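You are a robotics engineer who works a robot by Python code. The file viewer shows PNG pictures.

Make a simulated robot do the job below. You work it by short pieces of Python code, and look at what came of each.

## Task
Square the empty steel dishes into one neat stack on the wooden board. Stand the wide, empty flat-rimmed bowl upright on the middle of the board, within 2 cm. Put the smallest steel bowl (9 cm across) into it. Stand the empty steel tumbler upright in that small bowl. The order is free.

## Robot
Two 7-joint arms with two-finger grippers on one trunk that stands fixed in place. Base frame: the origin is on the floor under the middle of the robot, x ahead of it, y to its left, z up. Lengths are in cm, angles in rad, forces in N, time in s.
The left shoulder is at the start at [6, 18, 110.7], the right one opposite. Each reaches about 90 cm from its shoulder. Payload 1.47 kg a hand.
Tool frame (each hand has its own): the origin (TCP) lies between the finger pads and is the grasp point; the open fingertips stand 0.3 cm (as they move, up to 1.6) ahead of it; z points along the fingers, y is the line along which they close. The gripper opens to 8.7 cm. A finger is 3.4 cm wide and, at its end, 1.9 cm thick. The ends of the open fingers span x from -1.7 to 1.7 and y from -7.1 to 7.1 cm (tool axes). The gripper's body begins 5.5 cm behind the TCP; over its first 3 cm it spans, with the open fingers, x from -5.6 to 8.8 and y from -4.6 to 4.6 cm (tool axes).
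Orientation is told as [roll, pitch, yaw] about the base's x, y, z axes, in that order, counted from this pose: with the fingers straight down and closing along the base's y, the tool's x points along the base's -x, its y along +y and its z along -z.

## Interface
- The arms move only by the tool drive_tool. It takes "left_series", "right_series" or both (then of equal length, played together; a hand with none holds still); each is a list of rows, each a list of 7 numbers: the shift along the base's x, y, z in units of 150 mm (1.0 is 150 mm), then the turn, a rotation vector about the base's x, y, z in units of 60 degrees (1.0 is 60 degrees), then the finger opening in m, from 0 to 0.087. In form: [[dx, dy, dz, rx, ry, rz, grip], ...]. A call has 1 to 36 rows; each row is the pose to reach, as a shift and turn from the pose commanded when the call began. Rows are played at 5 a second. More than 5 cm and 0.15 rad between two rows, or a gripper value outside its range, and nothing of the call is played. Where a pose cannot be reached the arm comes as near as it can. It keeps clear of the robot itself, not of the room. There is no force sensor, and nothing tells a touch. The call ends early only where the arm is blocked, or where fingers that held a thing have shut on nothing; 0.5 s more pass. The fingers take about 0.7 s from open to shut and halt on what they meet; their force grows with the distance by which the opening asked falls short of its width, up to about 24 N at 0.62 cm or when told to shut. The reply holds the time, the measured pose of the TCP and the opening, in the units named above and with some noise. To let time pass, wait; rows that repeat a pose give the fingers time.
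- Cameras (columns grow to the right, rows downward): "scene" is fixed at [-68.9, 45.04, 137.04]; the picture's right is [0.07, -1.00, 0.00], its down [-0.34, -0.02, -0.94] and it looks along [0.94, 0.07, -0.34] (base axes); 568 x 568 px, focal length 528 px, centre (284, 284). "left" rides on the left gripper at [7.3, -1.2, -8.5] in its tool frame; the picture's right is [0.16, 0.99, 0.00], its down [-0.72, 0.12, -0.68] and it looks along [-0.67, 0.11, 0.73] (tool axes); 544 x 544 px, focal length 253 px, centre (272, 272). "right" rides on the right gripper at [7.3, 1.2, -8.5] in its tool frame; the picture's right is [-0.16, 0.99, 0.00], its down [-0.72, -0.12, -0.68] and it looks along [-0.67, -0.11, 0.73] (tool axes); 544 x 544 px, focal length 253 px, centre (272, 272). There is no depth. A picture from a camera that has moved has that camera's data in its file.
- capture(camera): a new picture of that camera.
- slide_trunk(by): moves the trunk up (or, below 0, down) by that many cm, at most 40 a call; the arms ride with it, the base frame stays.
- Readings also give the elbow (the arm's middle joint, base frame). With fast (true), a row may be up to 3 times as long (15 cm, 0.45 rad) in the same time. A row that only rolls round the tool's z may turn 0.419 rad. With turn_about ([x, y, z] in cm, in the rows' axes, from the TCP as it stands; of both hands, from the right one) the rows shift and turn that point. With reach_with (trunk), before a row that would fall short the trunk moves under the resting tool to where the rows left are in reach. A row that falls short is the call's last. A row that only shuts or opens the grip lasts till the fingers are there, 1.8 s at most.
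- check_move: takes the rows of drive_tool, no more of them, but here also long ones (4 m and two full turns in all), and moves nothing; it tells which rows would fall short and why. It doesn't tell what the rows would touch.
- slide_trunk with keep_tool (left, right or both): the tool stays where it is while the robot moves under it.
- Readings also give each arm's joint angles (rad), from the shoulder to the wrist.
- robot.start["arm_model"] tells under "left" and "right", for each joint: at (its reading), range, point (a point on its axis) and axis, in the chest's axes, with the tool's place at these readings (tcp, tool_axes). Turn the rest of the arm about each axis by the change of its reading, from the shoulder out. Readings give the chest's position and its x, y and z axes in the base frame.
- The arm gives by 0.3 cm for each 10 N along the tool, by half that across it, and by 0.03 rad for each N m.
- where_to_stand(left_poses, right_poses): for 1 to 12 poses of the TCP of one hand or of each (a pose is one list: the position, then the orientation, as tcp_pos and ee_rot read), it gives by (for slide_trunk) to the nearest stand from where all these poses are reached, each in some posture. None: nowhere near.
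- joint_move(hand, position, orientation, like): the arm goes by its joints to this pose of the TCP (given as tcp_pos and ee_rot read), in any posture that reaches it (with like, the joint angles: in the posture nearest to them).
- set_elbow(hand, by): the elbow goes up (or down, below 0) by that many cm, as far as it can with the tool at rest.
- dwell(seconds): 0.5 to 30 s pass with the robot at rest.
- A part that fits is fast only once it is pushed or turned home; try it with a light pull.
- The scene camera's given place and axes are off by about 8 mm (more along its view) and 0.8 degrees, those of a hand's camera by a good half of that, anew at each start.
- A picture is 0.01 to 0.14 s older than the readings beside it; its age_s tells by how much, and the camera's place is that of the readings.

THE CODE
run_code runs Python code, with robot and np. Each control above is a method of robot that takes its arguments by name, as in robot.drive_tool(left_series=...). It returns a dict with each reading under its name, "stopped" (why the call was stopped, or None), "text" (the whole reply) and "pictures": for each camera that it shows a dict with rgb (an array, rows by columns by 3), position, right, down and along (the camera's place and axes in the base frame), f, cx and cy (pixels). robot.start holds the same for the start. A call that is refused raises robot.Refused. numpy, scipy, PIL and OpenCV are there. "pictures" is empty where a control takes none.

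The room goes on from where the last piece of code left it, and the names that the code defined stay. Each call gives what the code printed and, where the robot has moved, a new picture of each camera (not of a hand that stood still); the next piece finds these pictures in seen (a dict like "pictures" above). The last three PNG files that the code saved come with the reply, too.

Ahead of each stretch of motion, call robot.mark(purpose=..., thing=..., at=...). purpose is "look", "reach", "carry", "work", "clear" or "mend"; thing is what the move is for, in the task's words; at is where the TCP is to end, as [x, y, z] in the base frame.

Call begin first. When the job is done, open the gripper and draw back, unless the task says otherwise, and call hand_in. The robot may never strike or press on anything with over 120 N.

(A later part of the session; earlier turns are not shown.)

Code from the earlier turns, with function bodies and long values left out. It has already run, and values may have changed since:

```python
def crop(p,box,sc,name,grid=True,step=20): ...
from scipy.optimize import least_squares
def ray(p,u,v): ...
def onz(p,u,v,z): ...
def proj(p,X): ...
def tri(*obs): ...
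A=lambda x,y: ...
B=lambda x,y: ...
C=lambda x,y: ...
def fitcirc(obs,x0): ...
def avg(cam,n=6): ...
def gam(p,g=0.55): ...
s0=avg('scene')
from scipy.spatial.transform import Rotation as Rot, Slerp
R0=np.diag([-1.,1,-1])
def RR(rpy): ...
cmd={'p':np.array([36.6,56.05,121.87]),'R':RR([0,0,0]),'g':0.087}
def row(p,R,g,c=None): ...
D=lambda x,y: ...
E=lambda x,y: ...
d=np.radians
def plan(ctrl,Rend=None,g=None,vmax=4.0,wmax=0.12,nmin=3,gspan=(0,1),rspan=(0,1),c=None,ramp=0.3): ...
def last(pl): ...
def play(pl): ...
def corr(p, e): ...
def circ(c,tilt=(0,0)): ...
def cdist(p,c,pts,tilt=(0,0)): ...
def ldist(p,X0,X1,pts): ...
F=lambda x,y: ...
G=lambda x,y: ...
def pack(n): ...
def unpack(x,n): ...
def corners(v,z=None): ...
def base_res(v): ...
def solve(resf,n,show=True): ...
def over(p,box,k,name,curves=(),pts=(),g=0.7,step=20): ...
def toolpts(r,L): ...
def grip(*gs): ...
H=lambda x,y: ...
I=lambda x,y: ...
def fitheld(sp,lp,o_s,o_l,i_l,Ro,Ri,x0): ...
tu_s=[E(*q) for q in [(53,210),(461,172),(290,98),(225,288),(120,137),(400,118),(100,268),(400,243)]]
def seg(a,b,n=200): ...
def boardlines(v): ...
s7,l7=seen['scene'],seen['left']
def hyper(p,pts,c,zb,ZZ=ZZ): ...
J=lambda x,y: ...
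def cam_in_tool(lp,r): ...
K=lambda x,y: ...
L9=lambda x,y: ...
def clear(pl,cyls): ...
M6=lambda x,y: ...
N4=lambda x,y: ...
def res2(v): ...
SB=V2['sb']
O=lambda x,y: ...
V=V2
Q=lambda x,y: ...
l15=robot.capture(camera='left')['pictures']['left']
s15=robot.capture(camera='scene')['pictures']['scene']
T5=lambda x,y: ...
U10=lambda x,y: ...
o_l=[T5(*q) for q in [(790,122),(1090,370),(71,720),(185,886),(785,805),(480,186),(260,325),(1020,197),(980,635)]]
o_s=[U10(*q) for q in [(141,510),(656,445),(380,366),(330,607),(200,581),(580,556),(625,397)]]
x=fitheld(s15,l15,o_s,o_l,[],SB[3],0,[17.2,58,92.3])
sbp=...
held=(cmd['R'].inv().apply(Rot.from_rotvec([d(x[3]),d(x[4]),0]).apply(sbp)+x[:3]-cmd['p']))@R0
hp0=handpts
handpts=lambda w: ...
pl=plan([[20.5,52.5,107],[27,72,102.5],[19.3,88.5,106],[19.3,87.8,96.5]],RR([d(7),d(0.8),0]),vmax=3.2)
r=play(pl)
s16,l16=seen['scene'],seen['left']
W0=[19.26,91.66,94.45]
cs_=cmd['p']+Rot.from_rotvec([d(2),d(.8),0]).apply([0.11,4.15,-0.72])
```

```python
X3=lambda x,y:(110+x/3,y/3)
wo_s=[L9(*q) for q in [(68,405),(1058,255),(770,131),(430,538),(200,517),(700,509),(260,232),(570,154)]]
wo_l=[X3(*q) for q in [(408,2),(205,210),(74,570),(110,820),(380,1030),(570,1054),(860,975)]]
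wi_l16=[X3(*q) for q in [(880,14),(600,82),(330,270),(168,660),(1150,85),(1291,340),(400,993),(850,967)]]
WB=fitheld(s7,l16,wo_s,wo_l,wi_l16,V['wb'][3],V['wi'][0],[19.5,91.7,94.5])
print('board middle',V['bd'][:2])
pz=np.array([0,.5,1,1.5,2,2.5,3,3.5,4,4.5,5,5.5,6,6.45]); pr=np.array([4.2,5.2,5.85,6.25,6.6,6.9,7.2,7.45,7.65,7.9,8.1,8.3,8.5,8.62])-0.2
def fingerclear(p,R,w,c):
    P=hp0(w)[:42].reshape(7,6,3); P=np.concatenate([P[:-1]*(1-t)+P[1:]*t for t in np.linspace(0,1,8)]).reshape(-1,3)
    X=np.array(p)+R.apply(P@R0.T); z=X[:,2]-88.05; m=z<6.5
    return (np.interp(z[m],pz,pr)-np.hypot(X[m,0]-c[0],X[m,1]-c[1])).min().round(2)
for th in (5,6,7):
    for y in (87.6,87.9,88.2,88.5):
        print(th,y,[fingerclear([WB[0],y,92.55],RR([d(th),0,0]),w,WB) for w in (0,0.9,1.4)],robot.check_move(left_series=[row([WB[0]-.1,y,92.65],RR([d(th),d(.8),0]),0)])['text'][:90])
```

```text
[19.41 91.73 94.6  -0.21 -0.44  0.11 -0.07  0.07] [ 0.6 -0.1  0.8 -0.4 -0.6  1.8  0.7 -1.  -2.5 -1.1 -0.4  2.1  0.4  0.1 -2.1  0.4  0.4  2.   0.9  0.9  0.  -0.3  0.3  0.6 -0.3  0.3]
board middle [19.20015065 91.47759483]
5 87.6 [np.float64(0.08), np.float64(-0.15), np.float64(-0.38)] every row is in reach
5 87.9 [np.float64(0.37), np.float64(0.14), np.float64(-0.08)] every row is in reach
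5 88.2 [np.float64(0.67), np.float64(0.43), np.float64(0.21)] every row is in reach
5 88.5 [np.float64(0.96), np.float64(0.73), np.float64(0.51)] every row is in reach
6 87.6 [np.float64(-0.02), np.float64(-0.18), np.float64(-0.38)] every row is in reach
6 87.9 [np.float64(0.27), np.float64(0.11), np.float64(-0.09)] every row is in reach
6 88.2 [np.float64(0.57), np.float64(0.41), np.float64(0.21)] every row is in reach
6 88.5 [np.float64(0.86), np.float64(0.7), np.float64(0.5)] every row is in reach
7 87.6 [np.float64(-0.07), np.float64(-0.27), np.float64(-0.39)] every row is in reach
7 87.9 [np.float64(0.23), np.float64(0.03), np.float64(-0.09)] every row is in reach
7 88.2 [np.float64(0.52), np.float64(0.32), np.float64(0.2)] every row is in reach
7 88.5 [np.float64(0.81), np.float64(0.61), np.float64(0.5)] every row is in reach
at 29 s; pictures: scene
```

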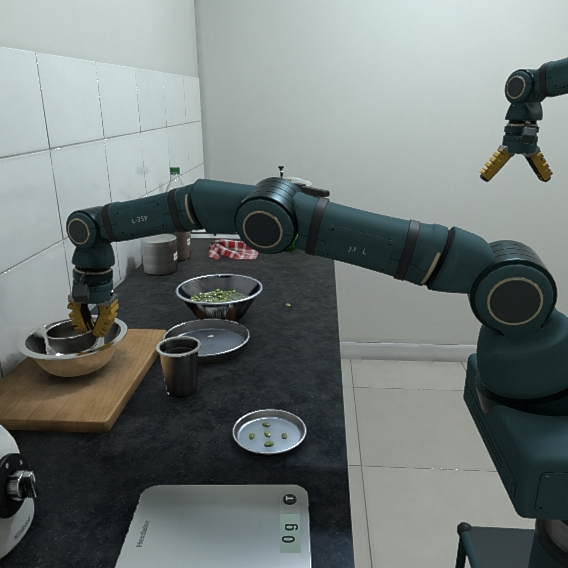

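```python
robot.mark(purpose='carry',thing='smallest steel bowl',at=[19.4,87.9,92.6])
r=play(plan([[19.4,87.9,92.6]],RR([d(6.5),d(0.8),0]),vmax=1.1))
```

```text
5 rows; stopped: None
time: 30.8
left_tcp_pos: [19.24, 87.98, 92.57]
left_ee_rot: [0.118, 0.012, 0.001]
left_width: 0.01
left_joint angles: [1.422, 0.932, 0.211, 0.606, -0.314, 1.168, -1.276]
left_elbow: [11.61, 53.62, 117.69]
left joints allow a turn about the tool's z of: [1.745, -4.538]
trunk travel left (down, up): [-10.7, 12.3]
chest position: [3.06, -0.05, 110.78]
at 31 s; pictures: scene, left
```

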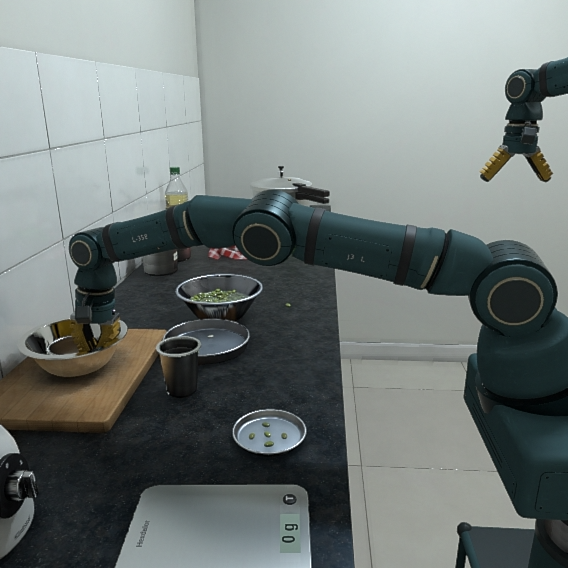

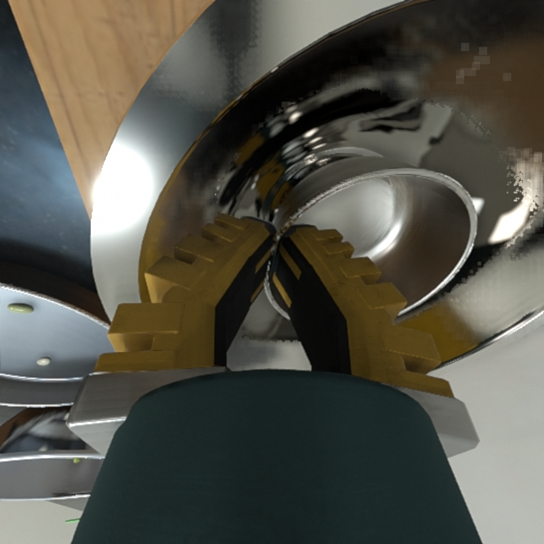

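```python
handpts=hp0
robot.mark(purpose='clear',thing='smallest steel bowl',at=[19.4,87.9,92.6])
r=grip(0.011)
l18=robot.capture(camera='left')['pictures']['left']; s18=robot.capture(camera='scene')['pictures']['scene']
over(corr(l18,V['el']),(200,140,500,350),4,'a.png',[circ([19.45,92.1,92.35,4.73])],g=0.7)
over(corr(s18,V['es']),(10,280,150,390),9,'b.png',[circ(list(WB[:3])+[9.75]),circ([19.45,92.1,92.35,4.73])],g=0.8,step=10)
```

```text
1 rows; stopped: None
time: 31.5
left_tcp_pos: [19.44, 87.93, 92.45]
left_ee_rot: [0.111, 0.013, 0.0]
left_width: 1.33
left_joint angles: [1.422, 0.941, 0.213, 0.588, -0.311, 1.183, -1.279]
left_elbow: [11.3, 53.52, 117.36]
left joints allow a turn about the tool's z of: [1.745, -4.538]
trunk travel left (down, up): [-10.7, 12.3]
chest position: [3.07, -0.04, 110.77]
at 32 s; pictures: scene, left, a.png, b.png
```

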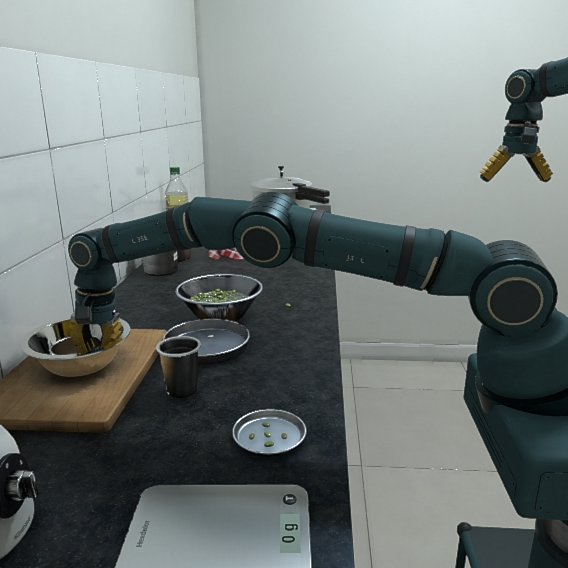

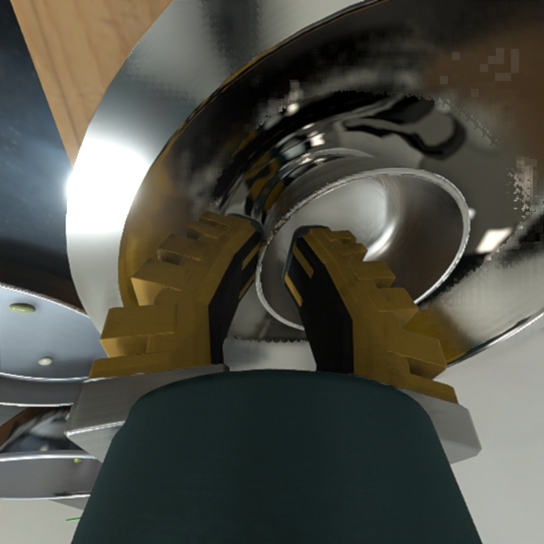

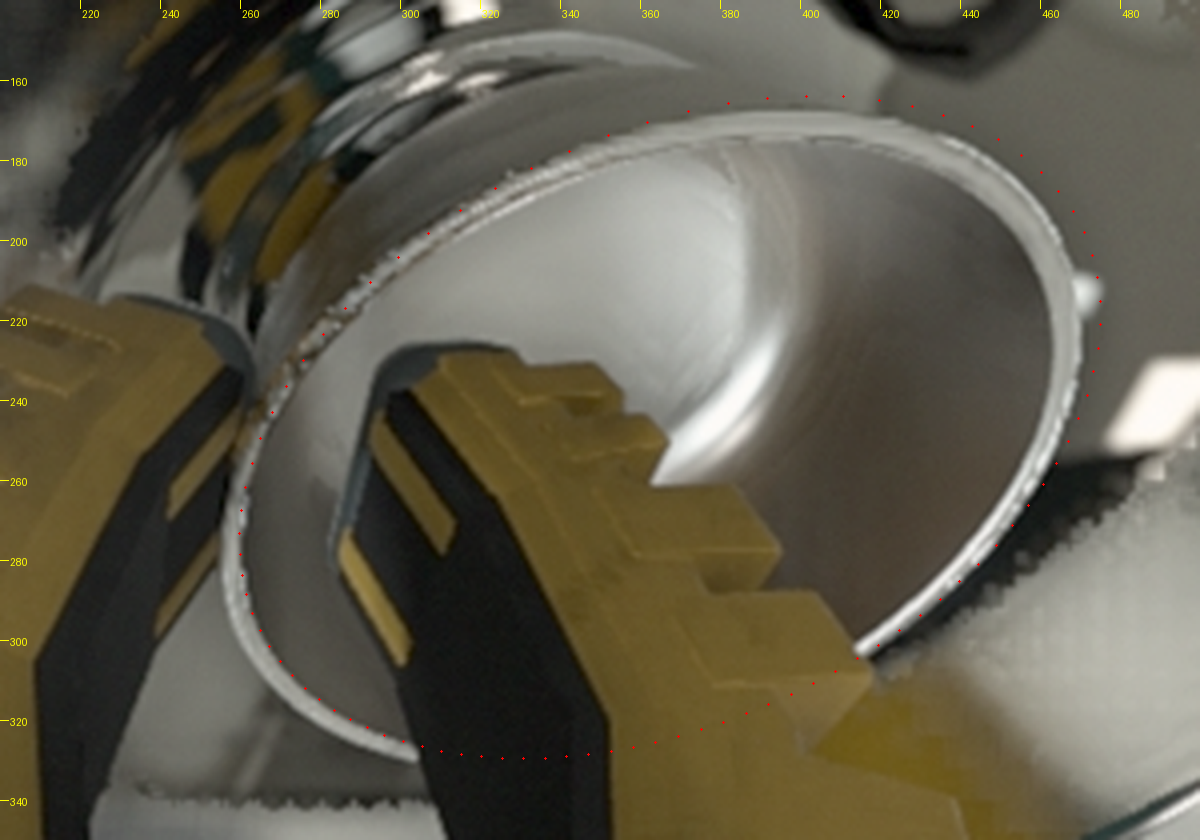

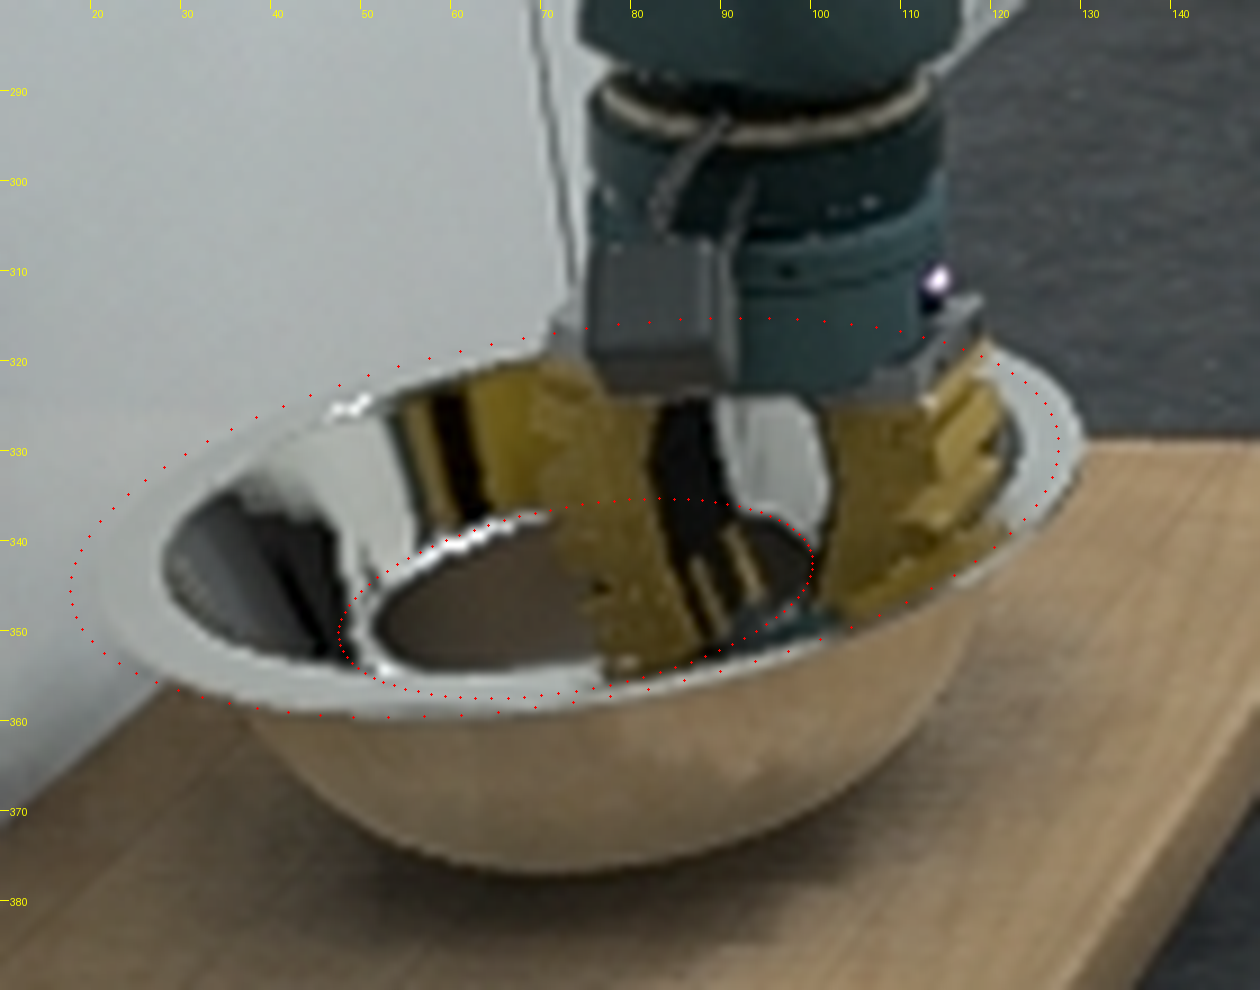

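```python
pl=plan([[19.4,86.0,98.2],[19.4,85.5,104],[15.5,70,102.5],[14.8,66,100]],RR([d(12),0,0]),0.024,vmax=3.2,rspan=(0.25,1),gspan=(0.45,0.5),ramp=0.4)
clear(pl,[(14.8,70.3,95.3,4.1)])
print(fingerclear(cmd['p'],cmd['R'],1.33,[19.45,91.2]),[float(fingerclear(p,R,1.33,[19.45,91.2])) for p,R,g in pl if p[2]<96])
```

```text
[[ 19.4  87.7  93.2   6.5   8.8]
 [ 19.4  87.3  94.4   6.5   8.7]
 [ 19.3  86.7  96.1   6.5   8.6]
 [ 19.2  85.4  98.2   6.5   8.4]
 [ 18.7  83.2 100.1   7.1   7. ]
 [ 18.1  80.5 101.3   7.9   5.6]
 [ 17.4  77.6 101.8   8.7   4.9]
 [ 16.7  74.6 101.9   9.6   4.9]
 [ 16.1  71.8 101.7  10.4   4.7]
 [ 15.5  69.4 101.2  11.    4.2]
 [ 15.1  67.7 100.8  11.5   3.9]
 [ 14.9  66.6 100.3  11.8   3.5]
 [ 14.8  66.  100.   12.    3.3]]
0.48 [0.58, 0.7]
at 32 s; pictures: none, as the robot has not moved
```

```python
robot.mark(purpose='reach',thing='steel tumbler',at=[14.8,66,100])
r=play(pl)
```

```text
13 rows; stopped: None
time: 34.4
left_tcp_pos: [14.88, 65.98, 99.75]
left_ee_rot: [0.209, 0.001, 0.002]
left_width: 2.6
left_joint angles: [1.545, 0.136, 0.218, 1.95, -0.305, 0.534, -1.114]
left_elbow: [6.95, 37.97, 141.01]
left joints allow a turn about the tool's z of: [2.094, -5.236]
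trunk travel left (down, up): [-10.7, 12.3]
chest position: [3.07, -0.03, 110.75]
at 34 s; pictures: scene, left
```

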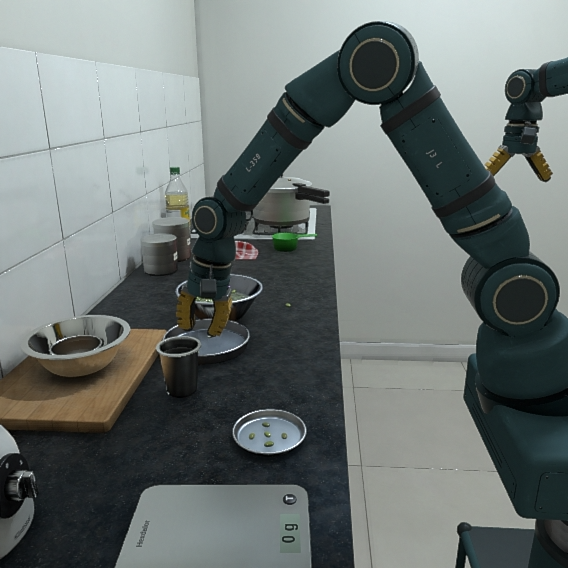

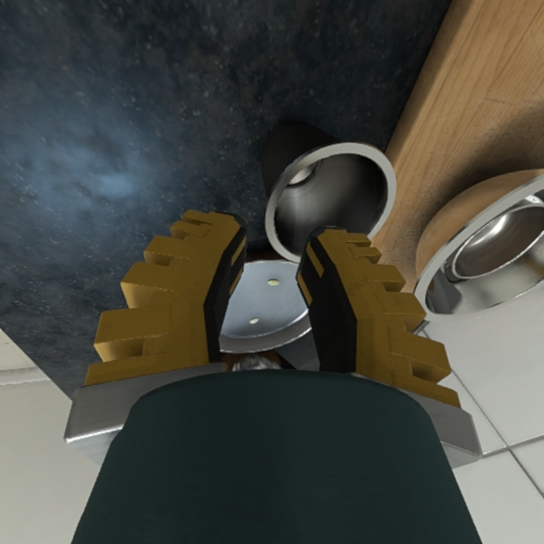

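```python
s19,l19=seen['scene'],seen['left']; r19=r
crop(gam(l19,0.55),(240,105,420,285),6,'a.png',step=10)
crop(gam(l19,0.8),(400,155,544,335),7,'b.png',step=10)
crop(gam(s19,0.9),(10,300,150,390),9,'c.png',step=10)
```

```text
at 34 s; pictures: a.png, b.png, c.png
```

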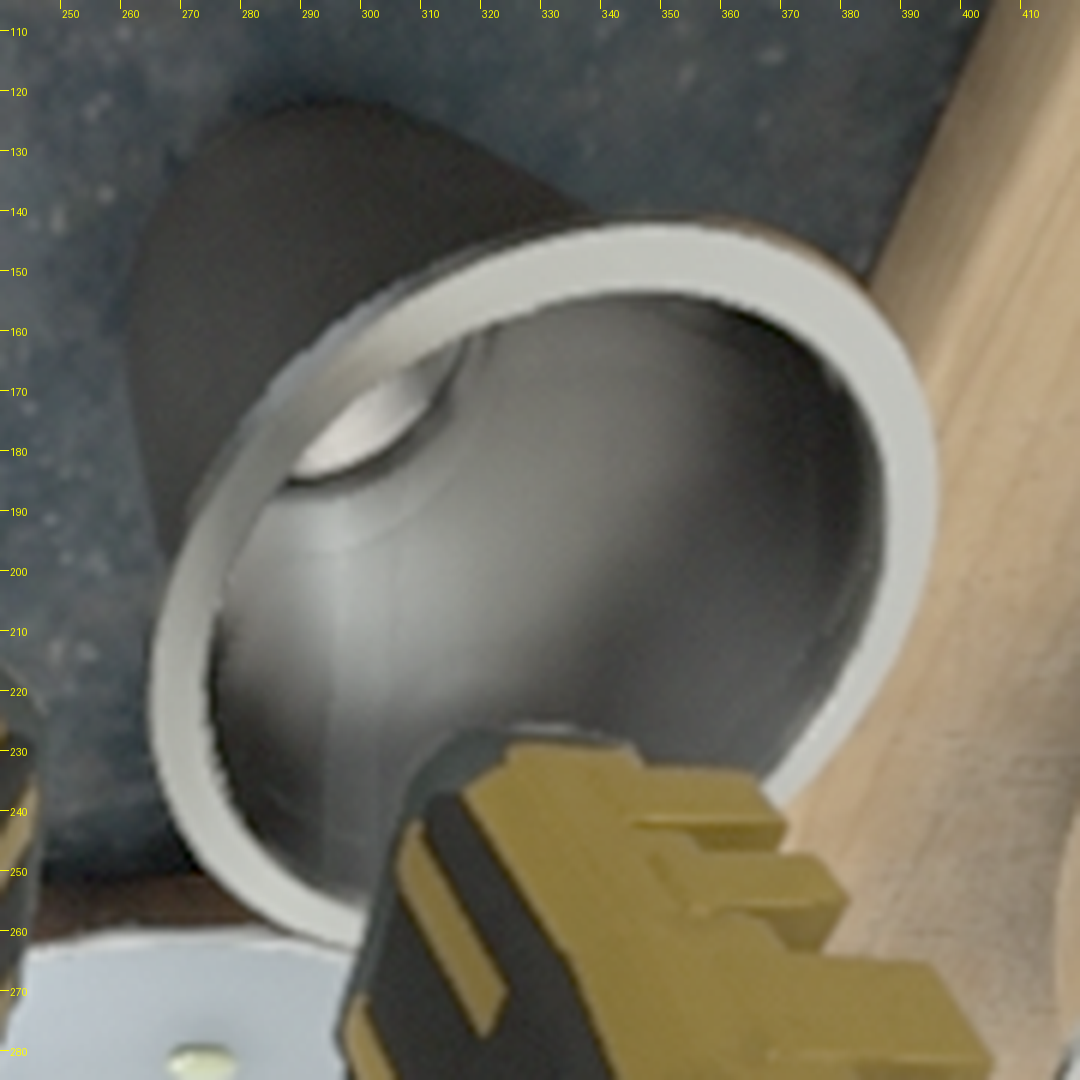

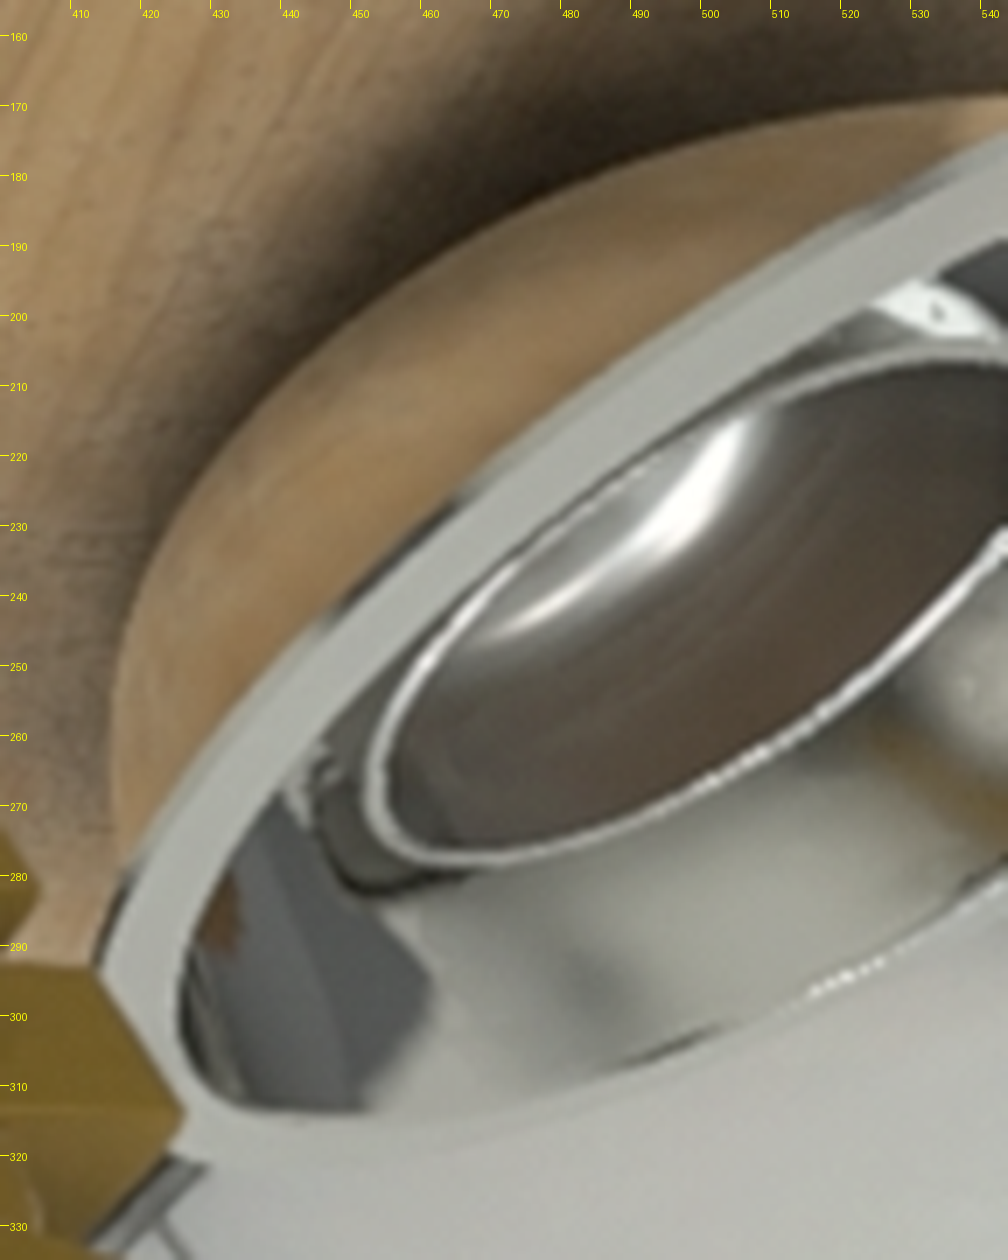

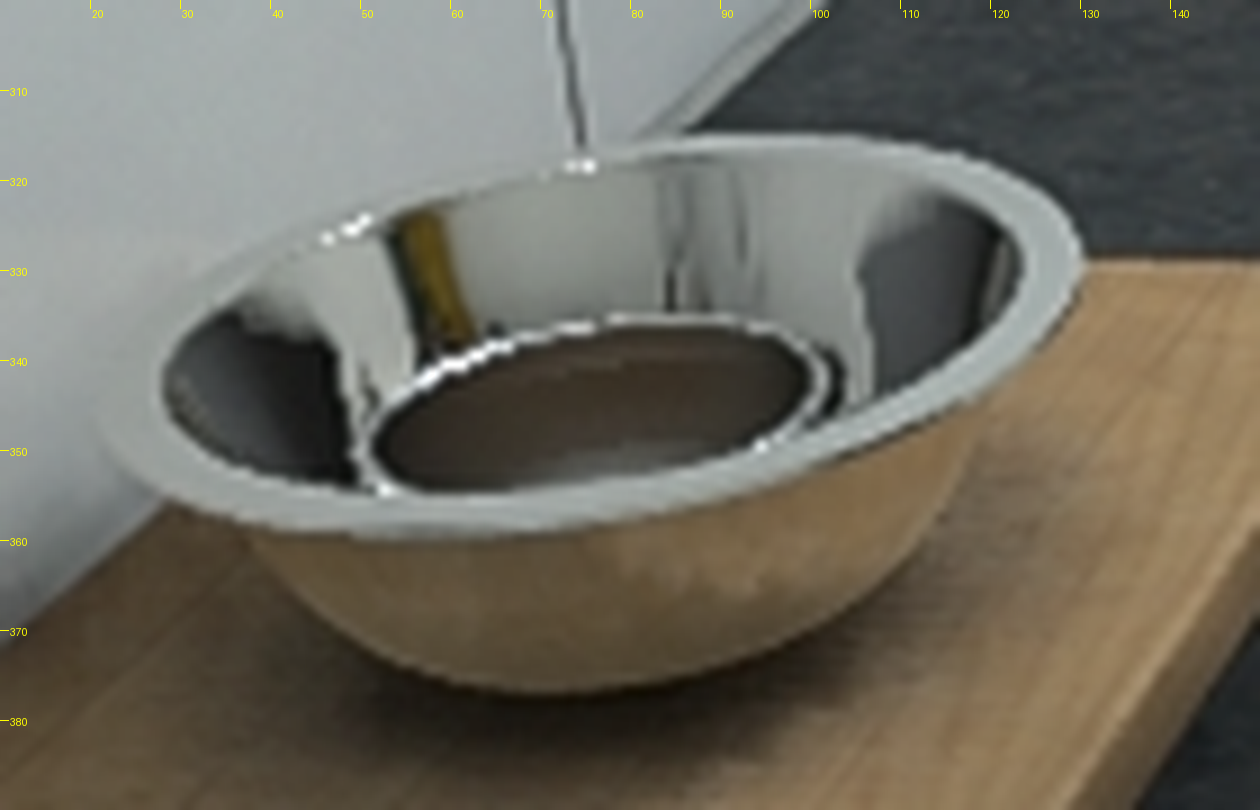

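```python
Y6=lambda x,y:(240+x/6,105+y/6); Z7=lambda x,y:(400+x/7,155+y/7)
to_l=[Y6(*q) for q in [(660,222),(938,490),(149,700),(355,949),(785,805),(430,290),(205,520),(850,295),(210,870)]]
ti_l=[Y6(*q) for q in [(640,291),(888,510),(208,690),(360,909),(770,770),(450,338),(820,352),(260,848)]]
s=corr(s0,V['es']); e=corr(l19,V['el'])
so=least_squares(lambda x:np.r_[(cdist(s,x[:4],tu_s)-.3)/.5,cdist(e,x[:4],to_l),cdist(e,[*x[:3],x[4]],ti_l)],[14.8,70.3,95.3,4,3.3]); TU=so.x; print('tumbler',TU.round(2),so.fun.round(1))
zz=np.array([0,.3,.6,1,2,4,6,8]); print(zz)
print(hyper(s,[E(*q) for q in [(270,655),(400,610),(420,560),(432,400),(434,280),(145,580),(115,420),(92,280)]],TU,86,zz).round(2))
w_s=[L9(*q) for q in [(98,405),(1085,262),(780,131),(440,540),(200,512),(750,502),(950,411),(1000,168),(280,235)]]
w_l=[Z7(*q) for q in [(1000,140),(680,325),(340,620),(110,950),(400,1160)]]
w_i=[Z7(*q) for q in [(178,1010),(300,1114),(330,720),(800,355),(1000,240),(650,1060)]]
WB=fitheld(s19,l19,w_s,w_l,w_i,9.75,8.49,[19.4,91.2,94.5])
k_s=[L9(*q) for q in [(358,450),(831,383),(680,312),(480,343),(790,333),(790,438)]]
k_l=[Z7(*q) for q in [(363,790),(470,868),(940,343),(500,570),(800,742),(1000,563)]]
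SB2=fitheld(s19,l19,k_s,k_l,[],4.73,0,[19.4,91.8,92.4])
for th in (10,12,15):
    seq=[[14.8,67,95],[14.8,67,105.5],[19.4,88.4,105.5],[19.4,88.4,97.5]]
    print(th,robot.check_move(left_series=[row(p,RR([d(th),0,0]),0.02) for p in seq])['text'])
```

```text
tumbler [14.9  70.3  95.27  3.98  3.47] [-0.4 -0.6  0.7  0.4  0.1 -0.5  0.4 -0.8  0.8 -0.   0.6  0.4  0.3 -0.2 -0.9 -0.8  0.9  0.1  0.1 -0.6 -0.1 -0.5  0.7  0.1 -0.1]
[0.  0.3 0.6 1.  2.  4.  6.  8. ]
[[ 2.2   2.68  3.17  3.82  5.46  8.76 12.06 15.36]
 [ 2.36  2.6   2.91  3.4   4.81  7.95 11.21 14.52]
 [ 2.8   2.67  2.64  2.74  3.61  6.45  9.68 13.01]
 [ 8.4   7.89  7.39  6.72  5.16  3.13  4.5   7.61]
 [13.99 13.42 12.85 12.09 10.22  6.64  3.78  3.89]
 [ 3.24  3.04  2.92  2.9   3.5   6.14  9.32 12.64]
 [ 9.08  8.56  8.05  7.37  5.75  3.36  4.14  7.11]
 [15.79 15.21 14.63 13.85 11.93  8.19  4.84  3.41]]
[19.52 91.22 94.59 -0.03 -0.73  0.01  0.09  0.05] [ 0.1  0.2  0.2 -0.3  0.   1.4 -0.6  0.2  0.1  0.3  0.5 -0.2 -0.  -0.4  0.3 -0.8 -0.  -1.1 -0.6 -0.2  0.   0.5  0.2]
[19.48 91.69 92.51  0.97 -0.08 -0.02  0.01 -0.02] [-0.2  0.  -0.   0.3 -0.2 -0.  -0.2 -0.1 -0.  -0.1 -0.1 -0.2 -0.1  0.1 -0.1]
10 every row is in reach
12 every row is in reach
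15 every row is in reach
at 34 s; pictures: scene
```

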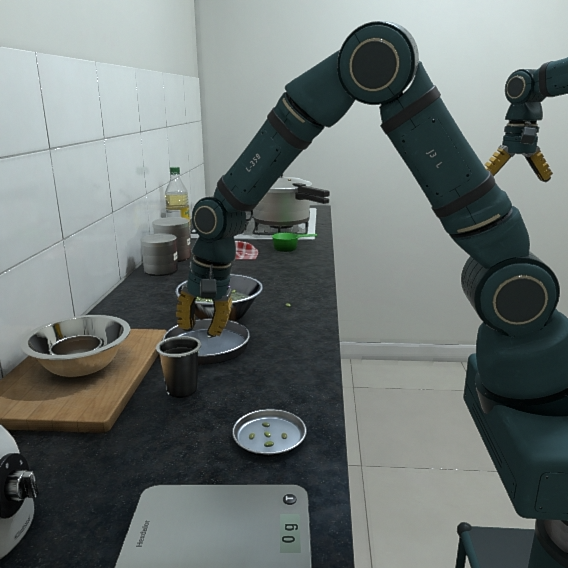

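```python
robot.mark(purpose='reach',thing='steel tumbler',at=[14.85,66.92,95.05])
r=play(plan([[14.85,66.92,95.05]],vmax=1.6))
r=grip(0.0)
```

```text
5 rows; stopped: None
time: 35.9
left_tcp_pos: [14.94, 66.93, 94.87]
left_ee_rot: [0.208, 0.001, 0.002]
left_width: 2.6
left_joint angles: [1.51, 0.25, 0.176, 1.934, -0.38, 0.443, -1.049]
left_elbow: [7.31, 41.47, 138.69]
left joints allow a turn about the tool's z of: [2.443, -5.236]
trunk travel left (down, up): [-10.7, 12.3]
chest position: [3.07, -0.02, 110.75]
1 rows; stopped: None
time: 36.6
left_tcp_pos: [14.93, 66.94, 94.9]
left_ee_rot: [0.209, -0.001, 0.002]
left_width: 0.27
left_joint angles: [1.51, 0.248, 0.176, 1.934, -0.38, 0.442, -1.047]
left_elbow: [7.31, 41.47, 138.69]
left joints allow a turn about the tool's z of: [2.443, -5.236]
trunk travel left (down, up): [-10.7, 12.3]
chest position: [3.07, -0.02, 110.75]
at 37 s; pictures: scene, left
```

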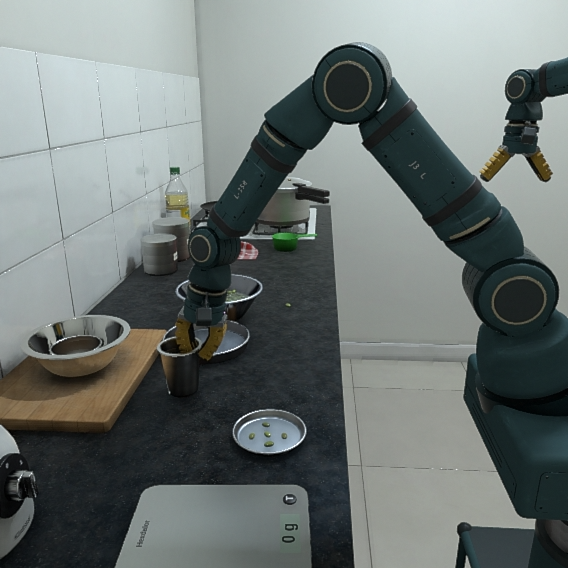

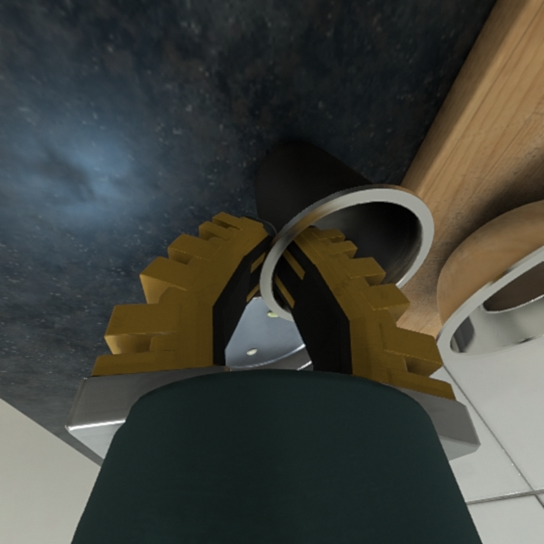

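```python
s20,l20=seen['scene'],seen['left']
robot.mark(purpose='carry',thing='steel tumbler',at=[19.45,88.3,97.6])
r=play(plan([[14.9,66.95,97.3]],vmax=1.2))
l21=robot.capture(camera='left')['pictures']['left']; s21=robot.capture(camera='scene')['pictures']['scene']
crop(gam(l21,0.6),(240,130,450,330),5,'a.png',step=10)
crop(gam(s21,0.6),(140,300,240,400),10,'b.png',step=10)
```

```text
3 rows; stopped: None
time: 37.5
left_tcp_pos: [14.99, 66.82, 97.16]
left_ee_rot: [0.208, 0.001, 0.002]
left_width: 0.0
left_joint angles: [1.52, 0.204, 0.192, 1.925, -0.342, 0.494, -1.082]
left_elbow: [7.32, 40.16, 140.14]
left joints allow a turn about the tool's z of: [2.269, -5.236]
trunk travel left (down, up): [-10.7, 12.3]
chest position: [3.07, -0.03, 110.75]
at 38 s; pictures: scene, left, a.png, b.png
```

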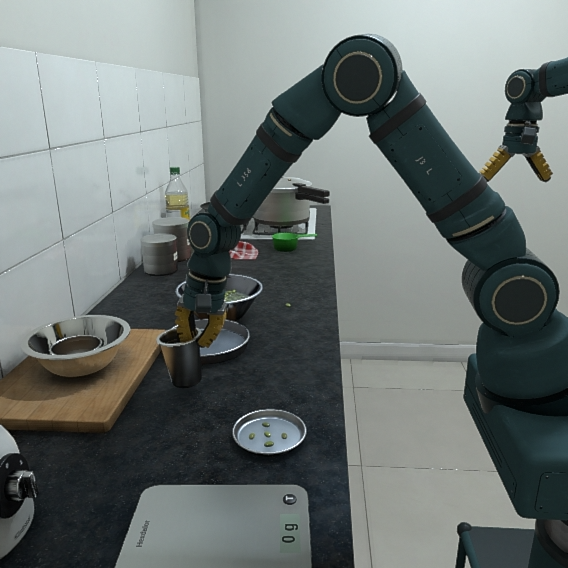

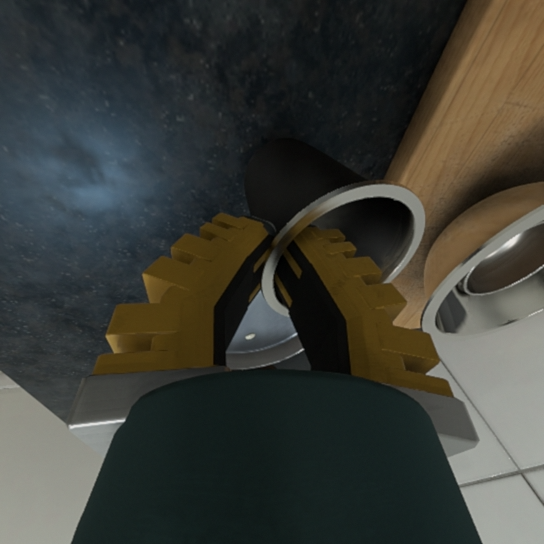

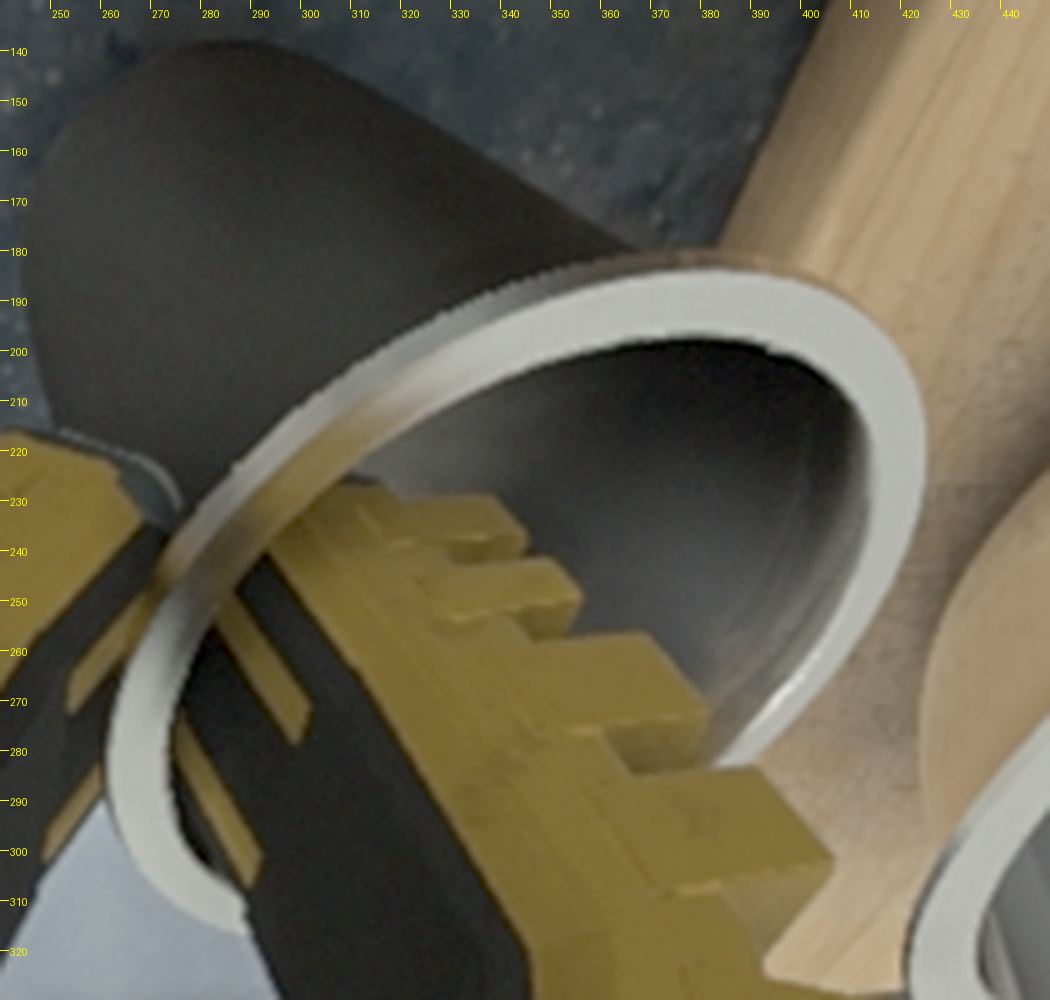

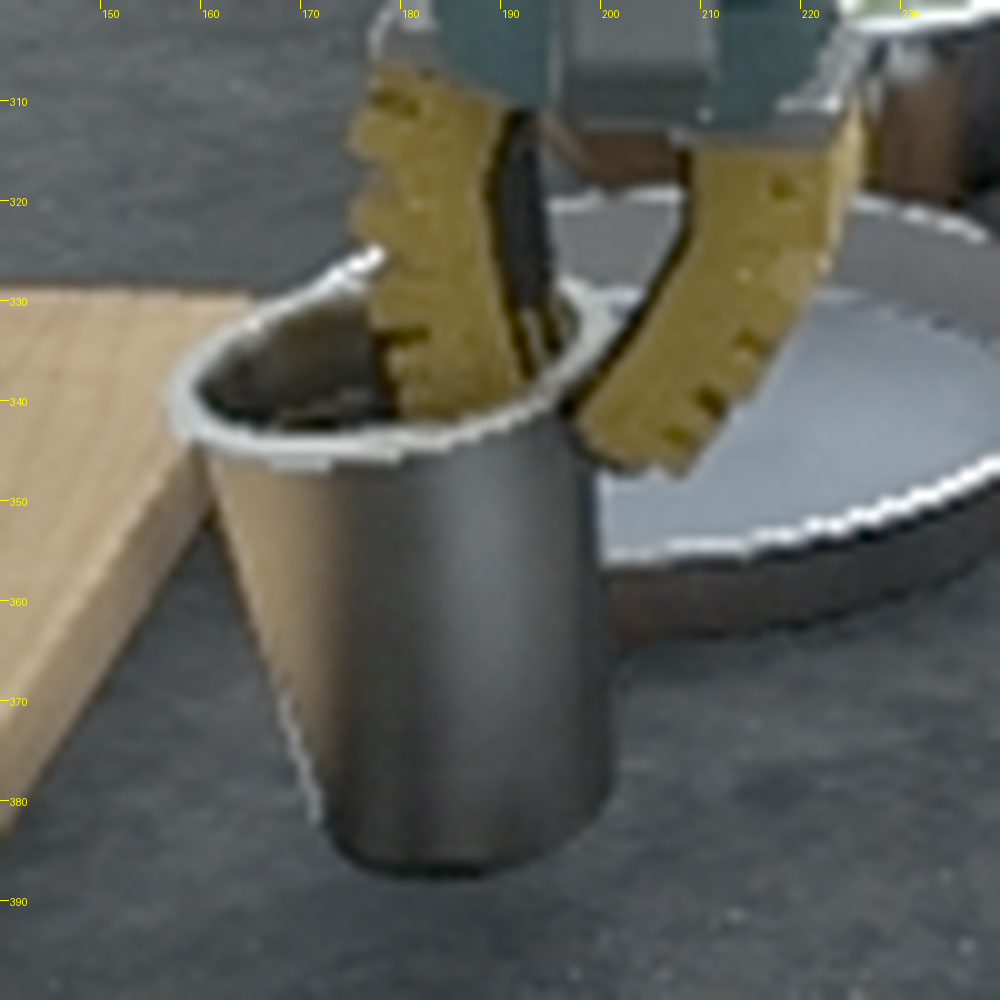

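```python
A5=lambda x,y:(240+x/5,130+y/5); B10=lambda x,y:(140+x/10,300+y/10)
to=[A5(*q) for q in [(710,268),(927,455),(107,770),(240,934),(757,765),(450,340),(270,480),(860,315),(150,885),(860,645)]]
ti=[A5(*q) for q in [(690,334),(868,460),(167,770),(225,882),(720,760),(480,390),(820,368)]]
ts=[B10(*q) for q in [(166,405),(300,467),(200,450),(480,438),(560,402),(200,347),(270,305)]]
xt=fitheld(s21,l21,ts,to,ti,3.98,3.47,[14.9,70,97.2])
Rt=Rot.from_rotvec([d(xt[3]),d(xt[4]),0]); foot=xt[:3]+Rt.apply([0,0,-9.27]); print('foot',foot)
prof=[(2.2,0),(2.64,.6),(2.74,1),(3.13,4),(3.41,8),(3.98,9.27)]
over(corr(s21,V['es']),(140,300,240,400),10,'b.png',[circ(list(foot+Rt.apply([0,0,z]))+[rr],xt[3:5]) for rr,z in prof],g=0.6,step=10)
over(corr(l21,V['el']),(240,130,450,330),5,'a.png',[circ(list(foot+xt[5:8]+Rt.apply([0,0,z]))+[rr],xt[3:5]) for rr,z in prof],g=0.6,step=10)
Rup=Rt.inv()*cmd['R']; foff=Rt.inv().apply(foot-cmd['p']); print(np.degrees(Rup.as_euler('xyz')),foff)
```

```text
[15.06 70.16 97.13 -5.31 -0.81 -0.01  0.11  0.02] [-0.3 -0.   0.1  0.2  0.5  0.2  0.6  0.2  0.   0.5 -0.4  0.1 -0.1 -0.9 -0.2  0.3  0.   0.2 -0.3  0.1 -0.1 -0.4 -0.3  0.6 -0.1  0.5  0.1]
foot [15.19103489 69.30086497 87.90002739]
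[17.30780856  0.80416769  0.03727581] [ 0.16060765  3.21044644 -9.14538087]
at 38 s; pictures: b.png, a.png
```

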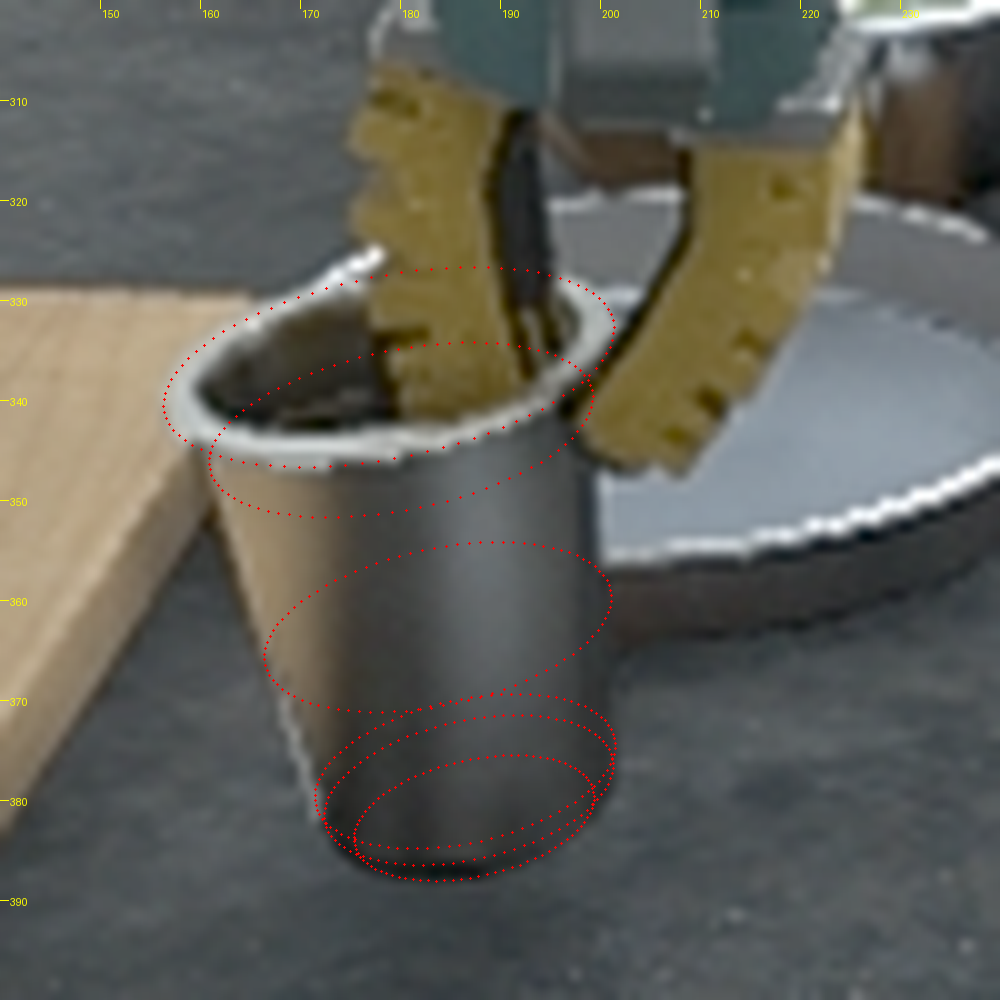

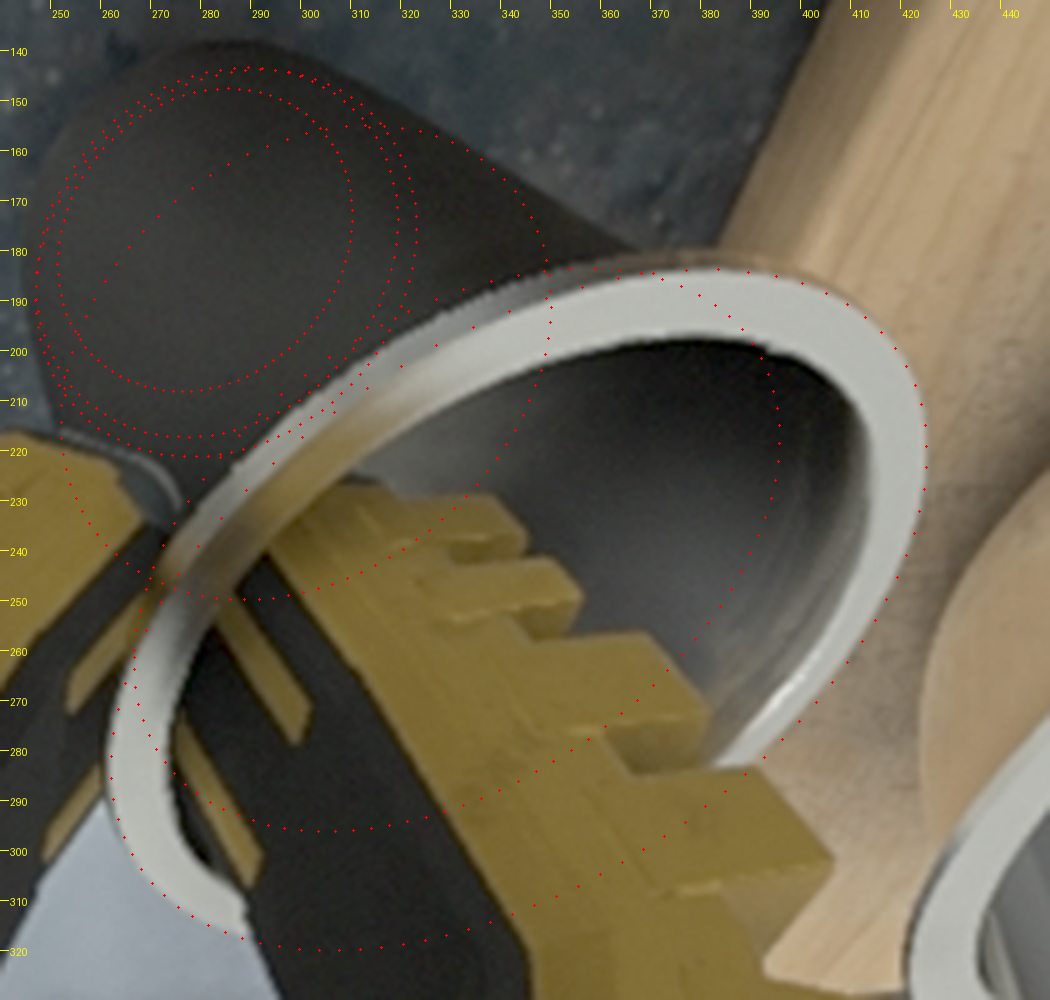

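```python
tpts=np.array([[rr*np.cos(a),rr*np.sin(a),z] for rr,z in prof for a in np.linspace(0,6.28,24)])
heldT=cmd['R'].inv().apply(Rt.apply(tpts)+foot-cmd['p'])
pl=plan([[15,67,107],[17,76,107],[19.5,89.3,109.5],[19.38,88.45,99.8]],RR([d(17.6),d(0.3),0]),vmax=3.0)
rims=np.r_[circ([19.5,91.2,94.6,9.75]),circ([19.5,91.2,94.6,8.5]),circ([19.48,91.69,92.5,4.5])]
cl=[np.linalg.norm((p+R.apply(heldT))[:,None]-rims[None],axis=2).min() for p,R,g in pl]
print(np.round([np.r_[q[0],c] for q,c in zip(pl,cl)],1))
if min(cl)>1.4:
    robot.mark(purpose='carry',thing='steel tumbler',at=[19.38,88.45,97.7])
    r=play(pl)
```

```text
[[ 14.9  67.   98.    8.3]
 [ 15.   67.1  99.4   8.7]
 [ 15.1  67.8 101.3   8.3]
 [ 15.5  69.4 103.5   7.1]
 [ 16.   71.7 105.1   5. ]
 [ 16.6  74.4 106.    3.1]
 [ 17.1  77.2 106.6   2.6]
 [ 17.7  80.  106.7   2.8]
 [ 18.3  82.9 106.4   2.8]
 [ 18.8  85.6 105.5   3.8]
 [ 19.2  87.6 103.8   2.5]
 [ 19.4  88.4 101.9   1.9]
 [ 19.4  88.5 100.5   1.6]
 [ 19.4  88.4  99.8   1.8]]
14 rows; stopped: None
time: 40.8
left_tcp_pos: [19.45, 88.42, 99.61]
left_ee_rot: [0.302, 0.006, 0.003]
left_width: 0.0
left_joint angles: [1.445, 0.705, 0.229, 0.881, -0.377, 0.953, -1.194]
left_elbow: [9.96, 50.82, 126.34]
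left joints allow a turn about the tool's z of: [1.92, -4.538]
trunk travel left (down, up): [-10.7, 12.3]
chest position: [3.07, -0.0, 110.73]
at 41 s; pictures: scene, left
```

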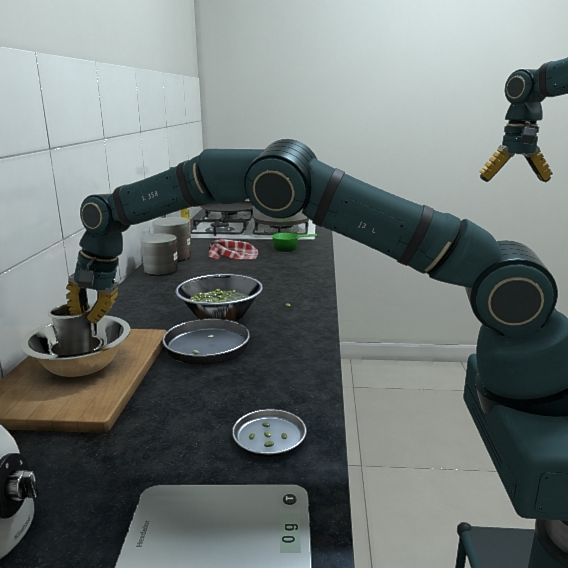

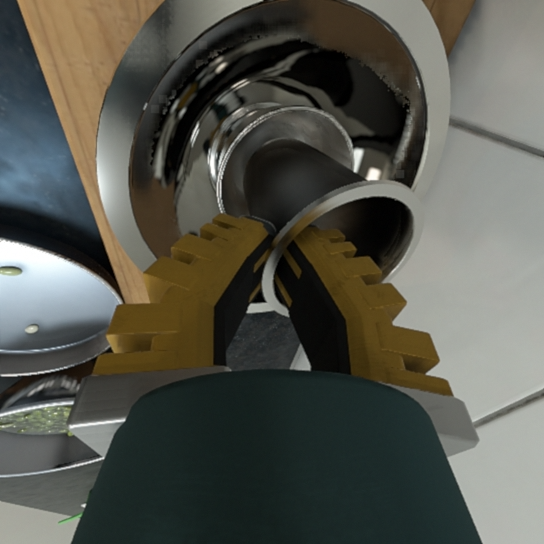

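```python
s22,l22=seen['scene'],seen['left']
ft=cmd['p']+[0.1,3.2,-9.15]
cv=[circ(list(ft+[0,0,z])+[rr]) for rr,z in [prof[1],prof[-1]]]+[circ([19.48,91.69,92.5,4.73]),circ([19.5,91.22,94.6,8.49])]
over(corr(l22,V['el']),(190,80,450,330),5,'a.png',cv,g=0.6,step=10)
over(corr(s22,V['es']),(10,280,150,390),9,'b.png',cv+[circ(list(ft+[0,0,4])+[3.13])],g=0.7,step=10)
```

```text
at 41 s; pictures: a.png, b.png
```

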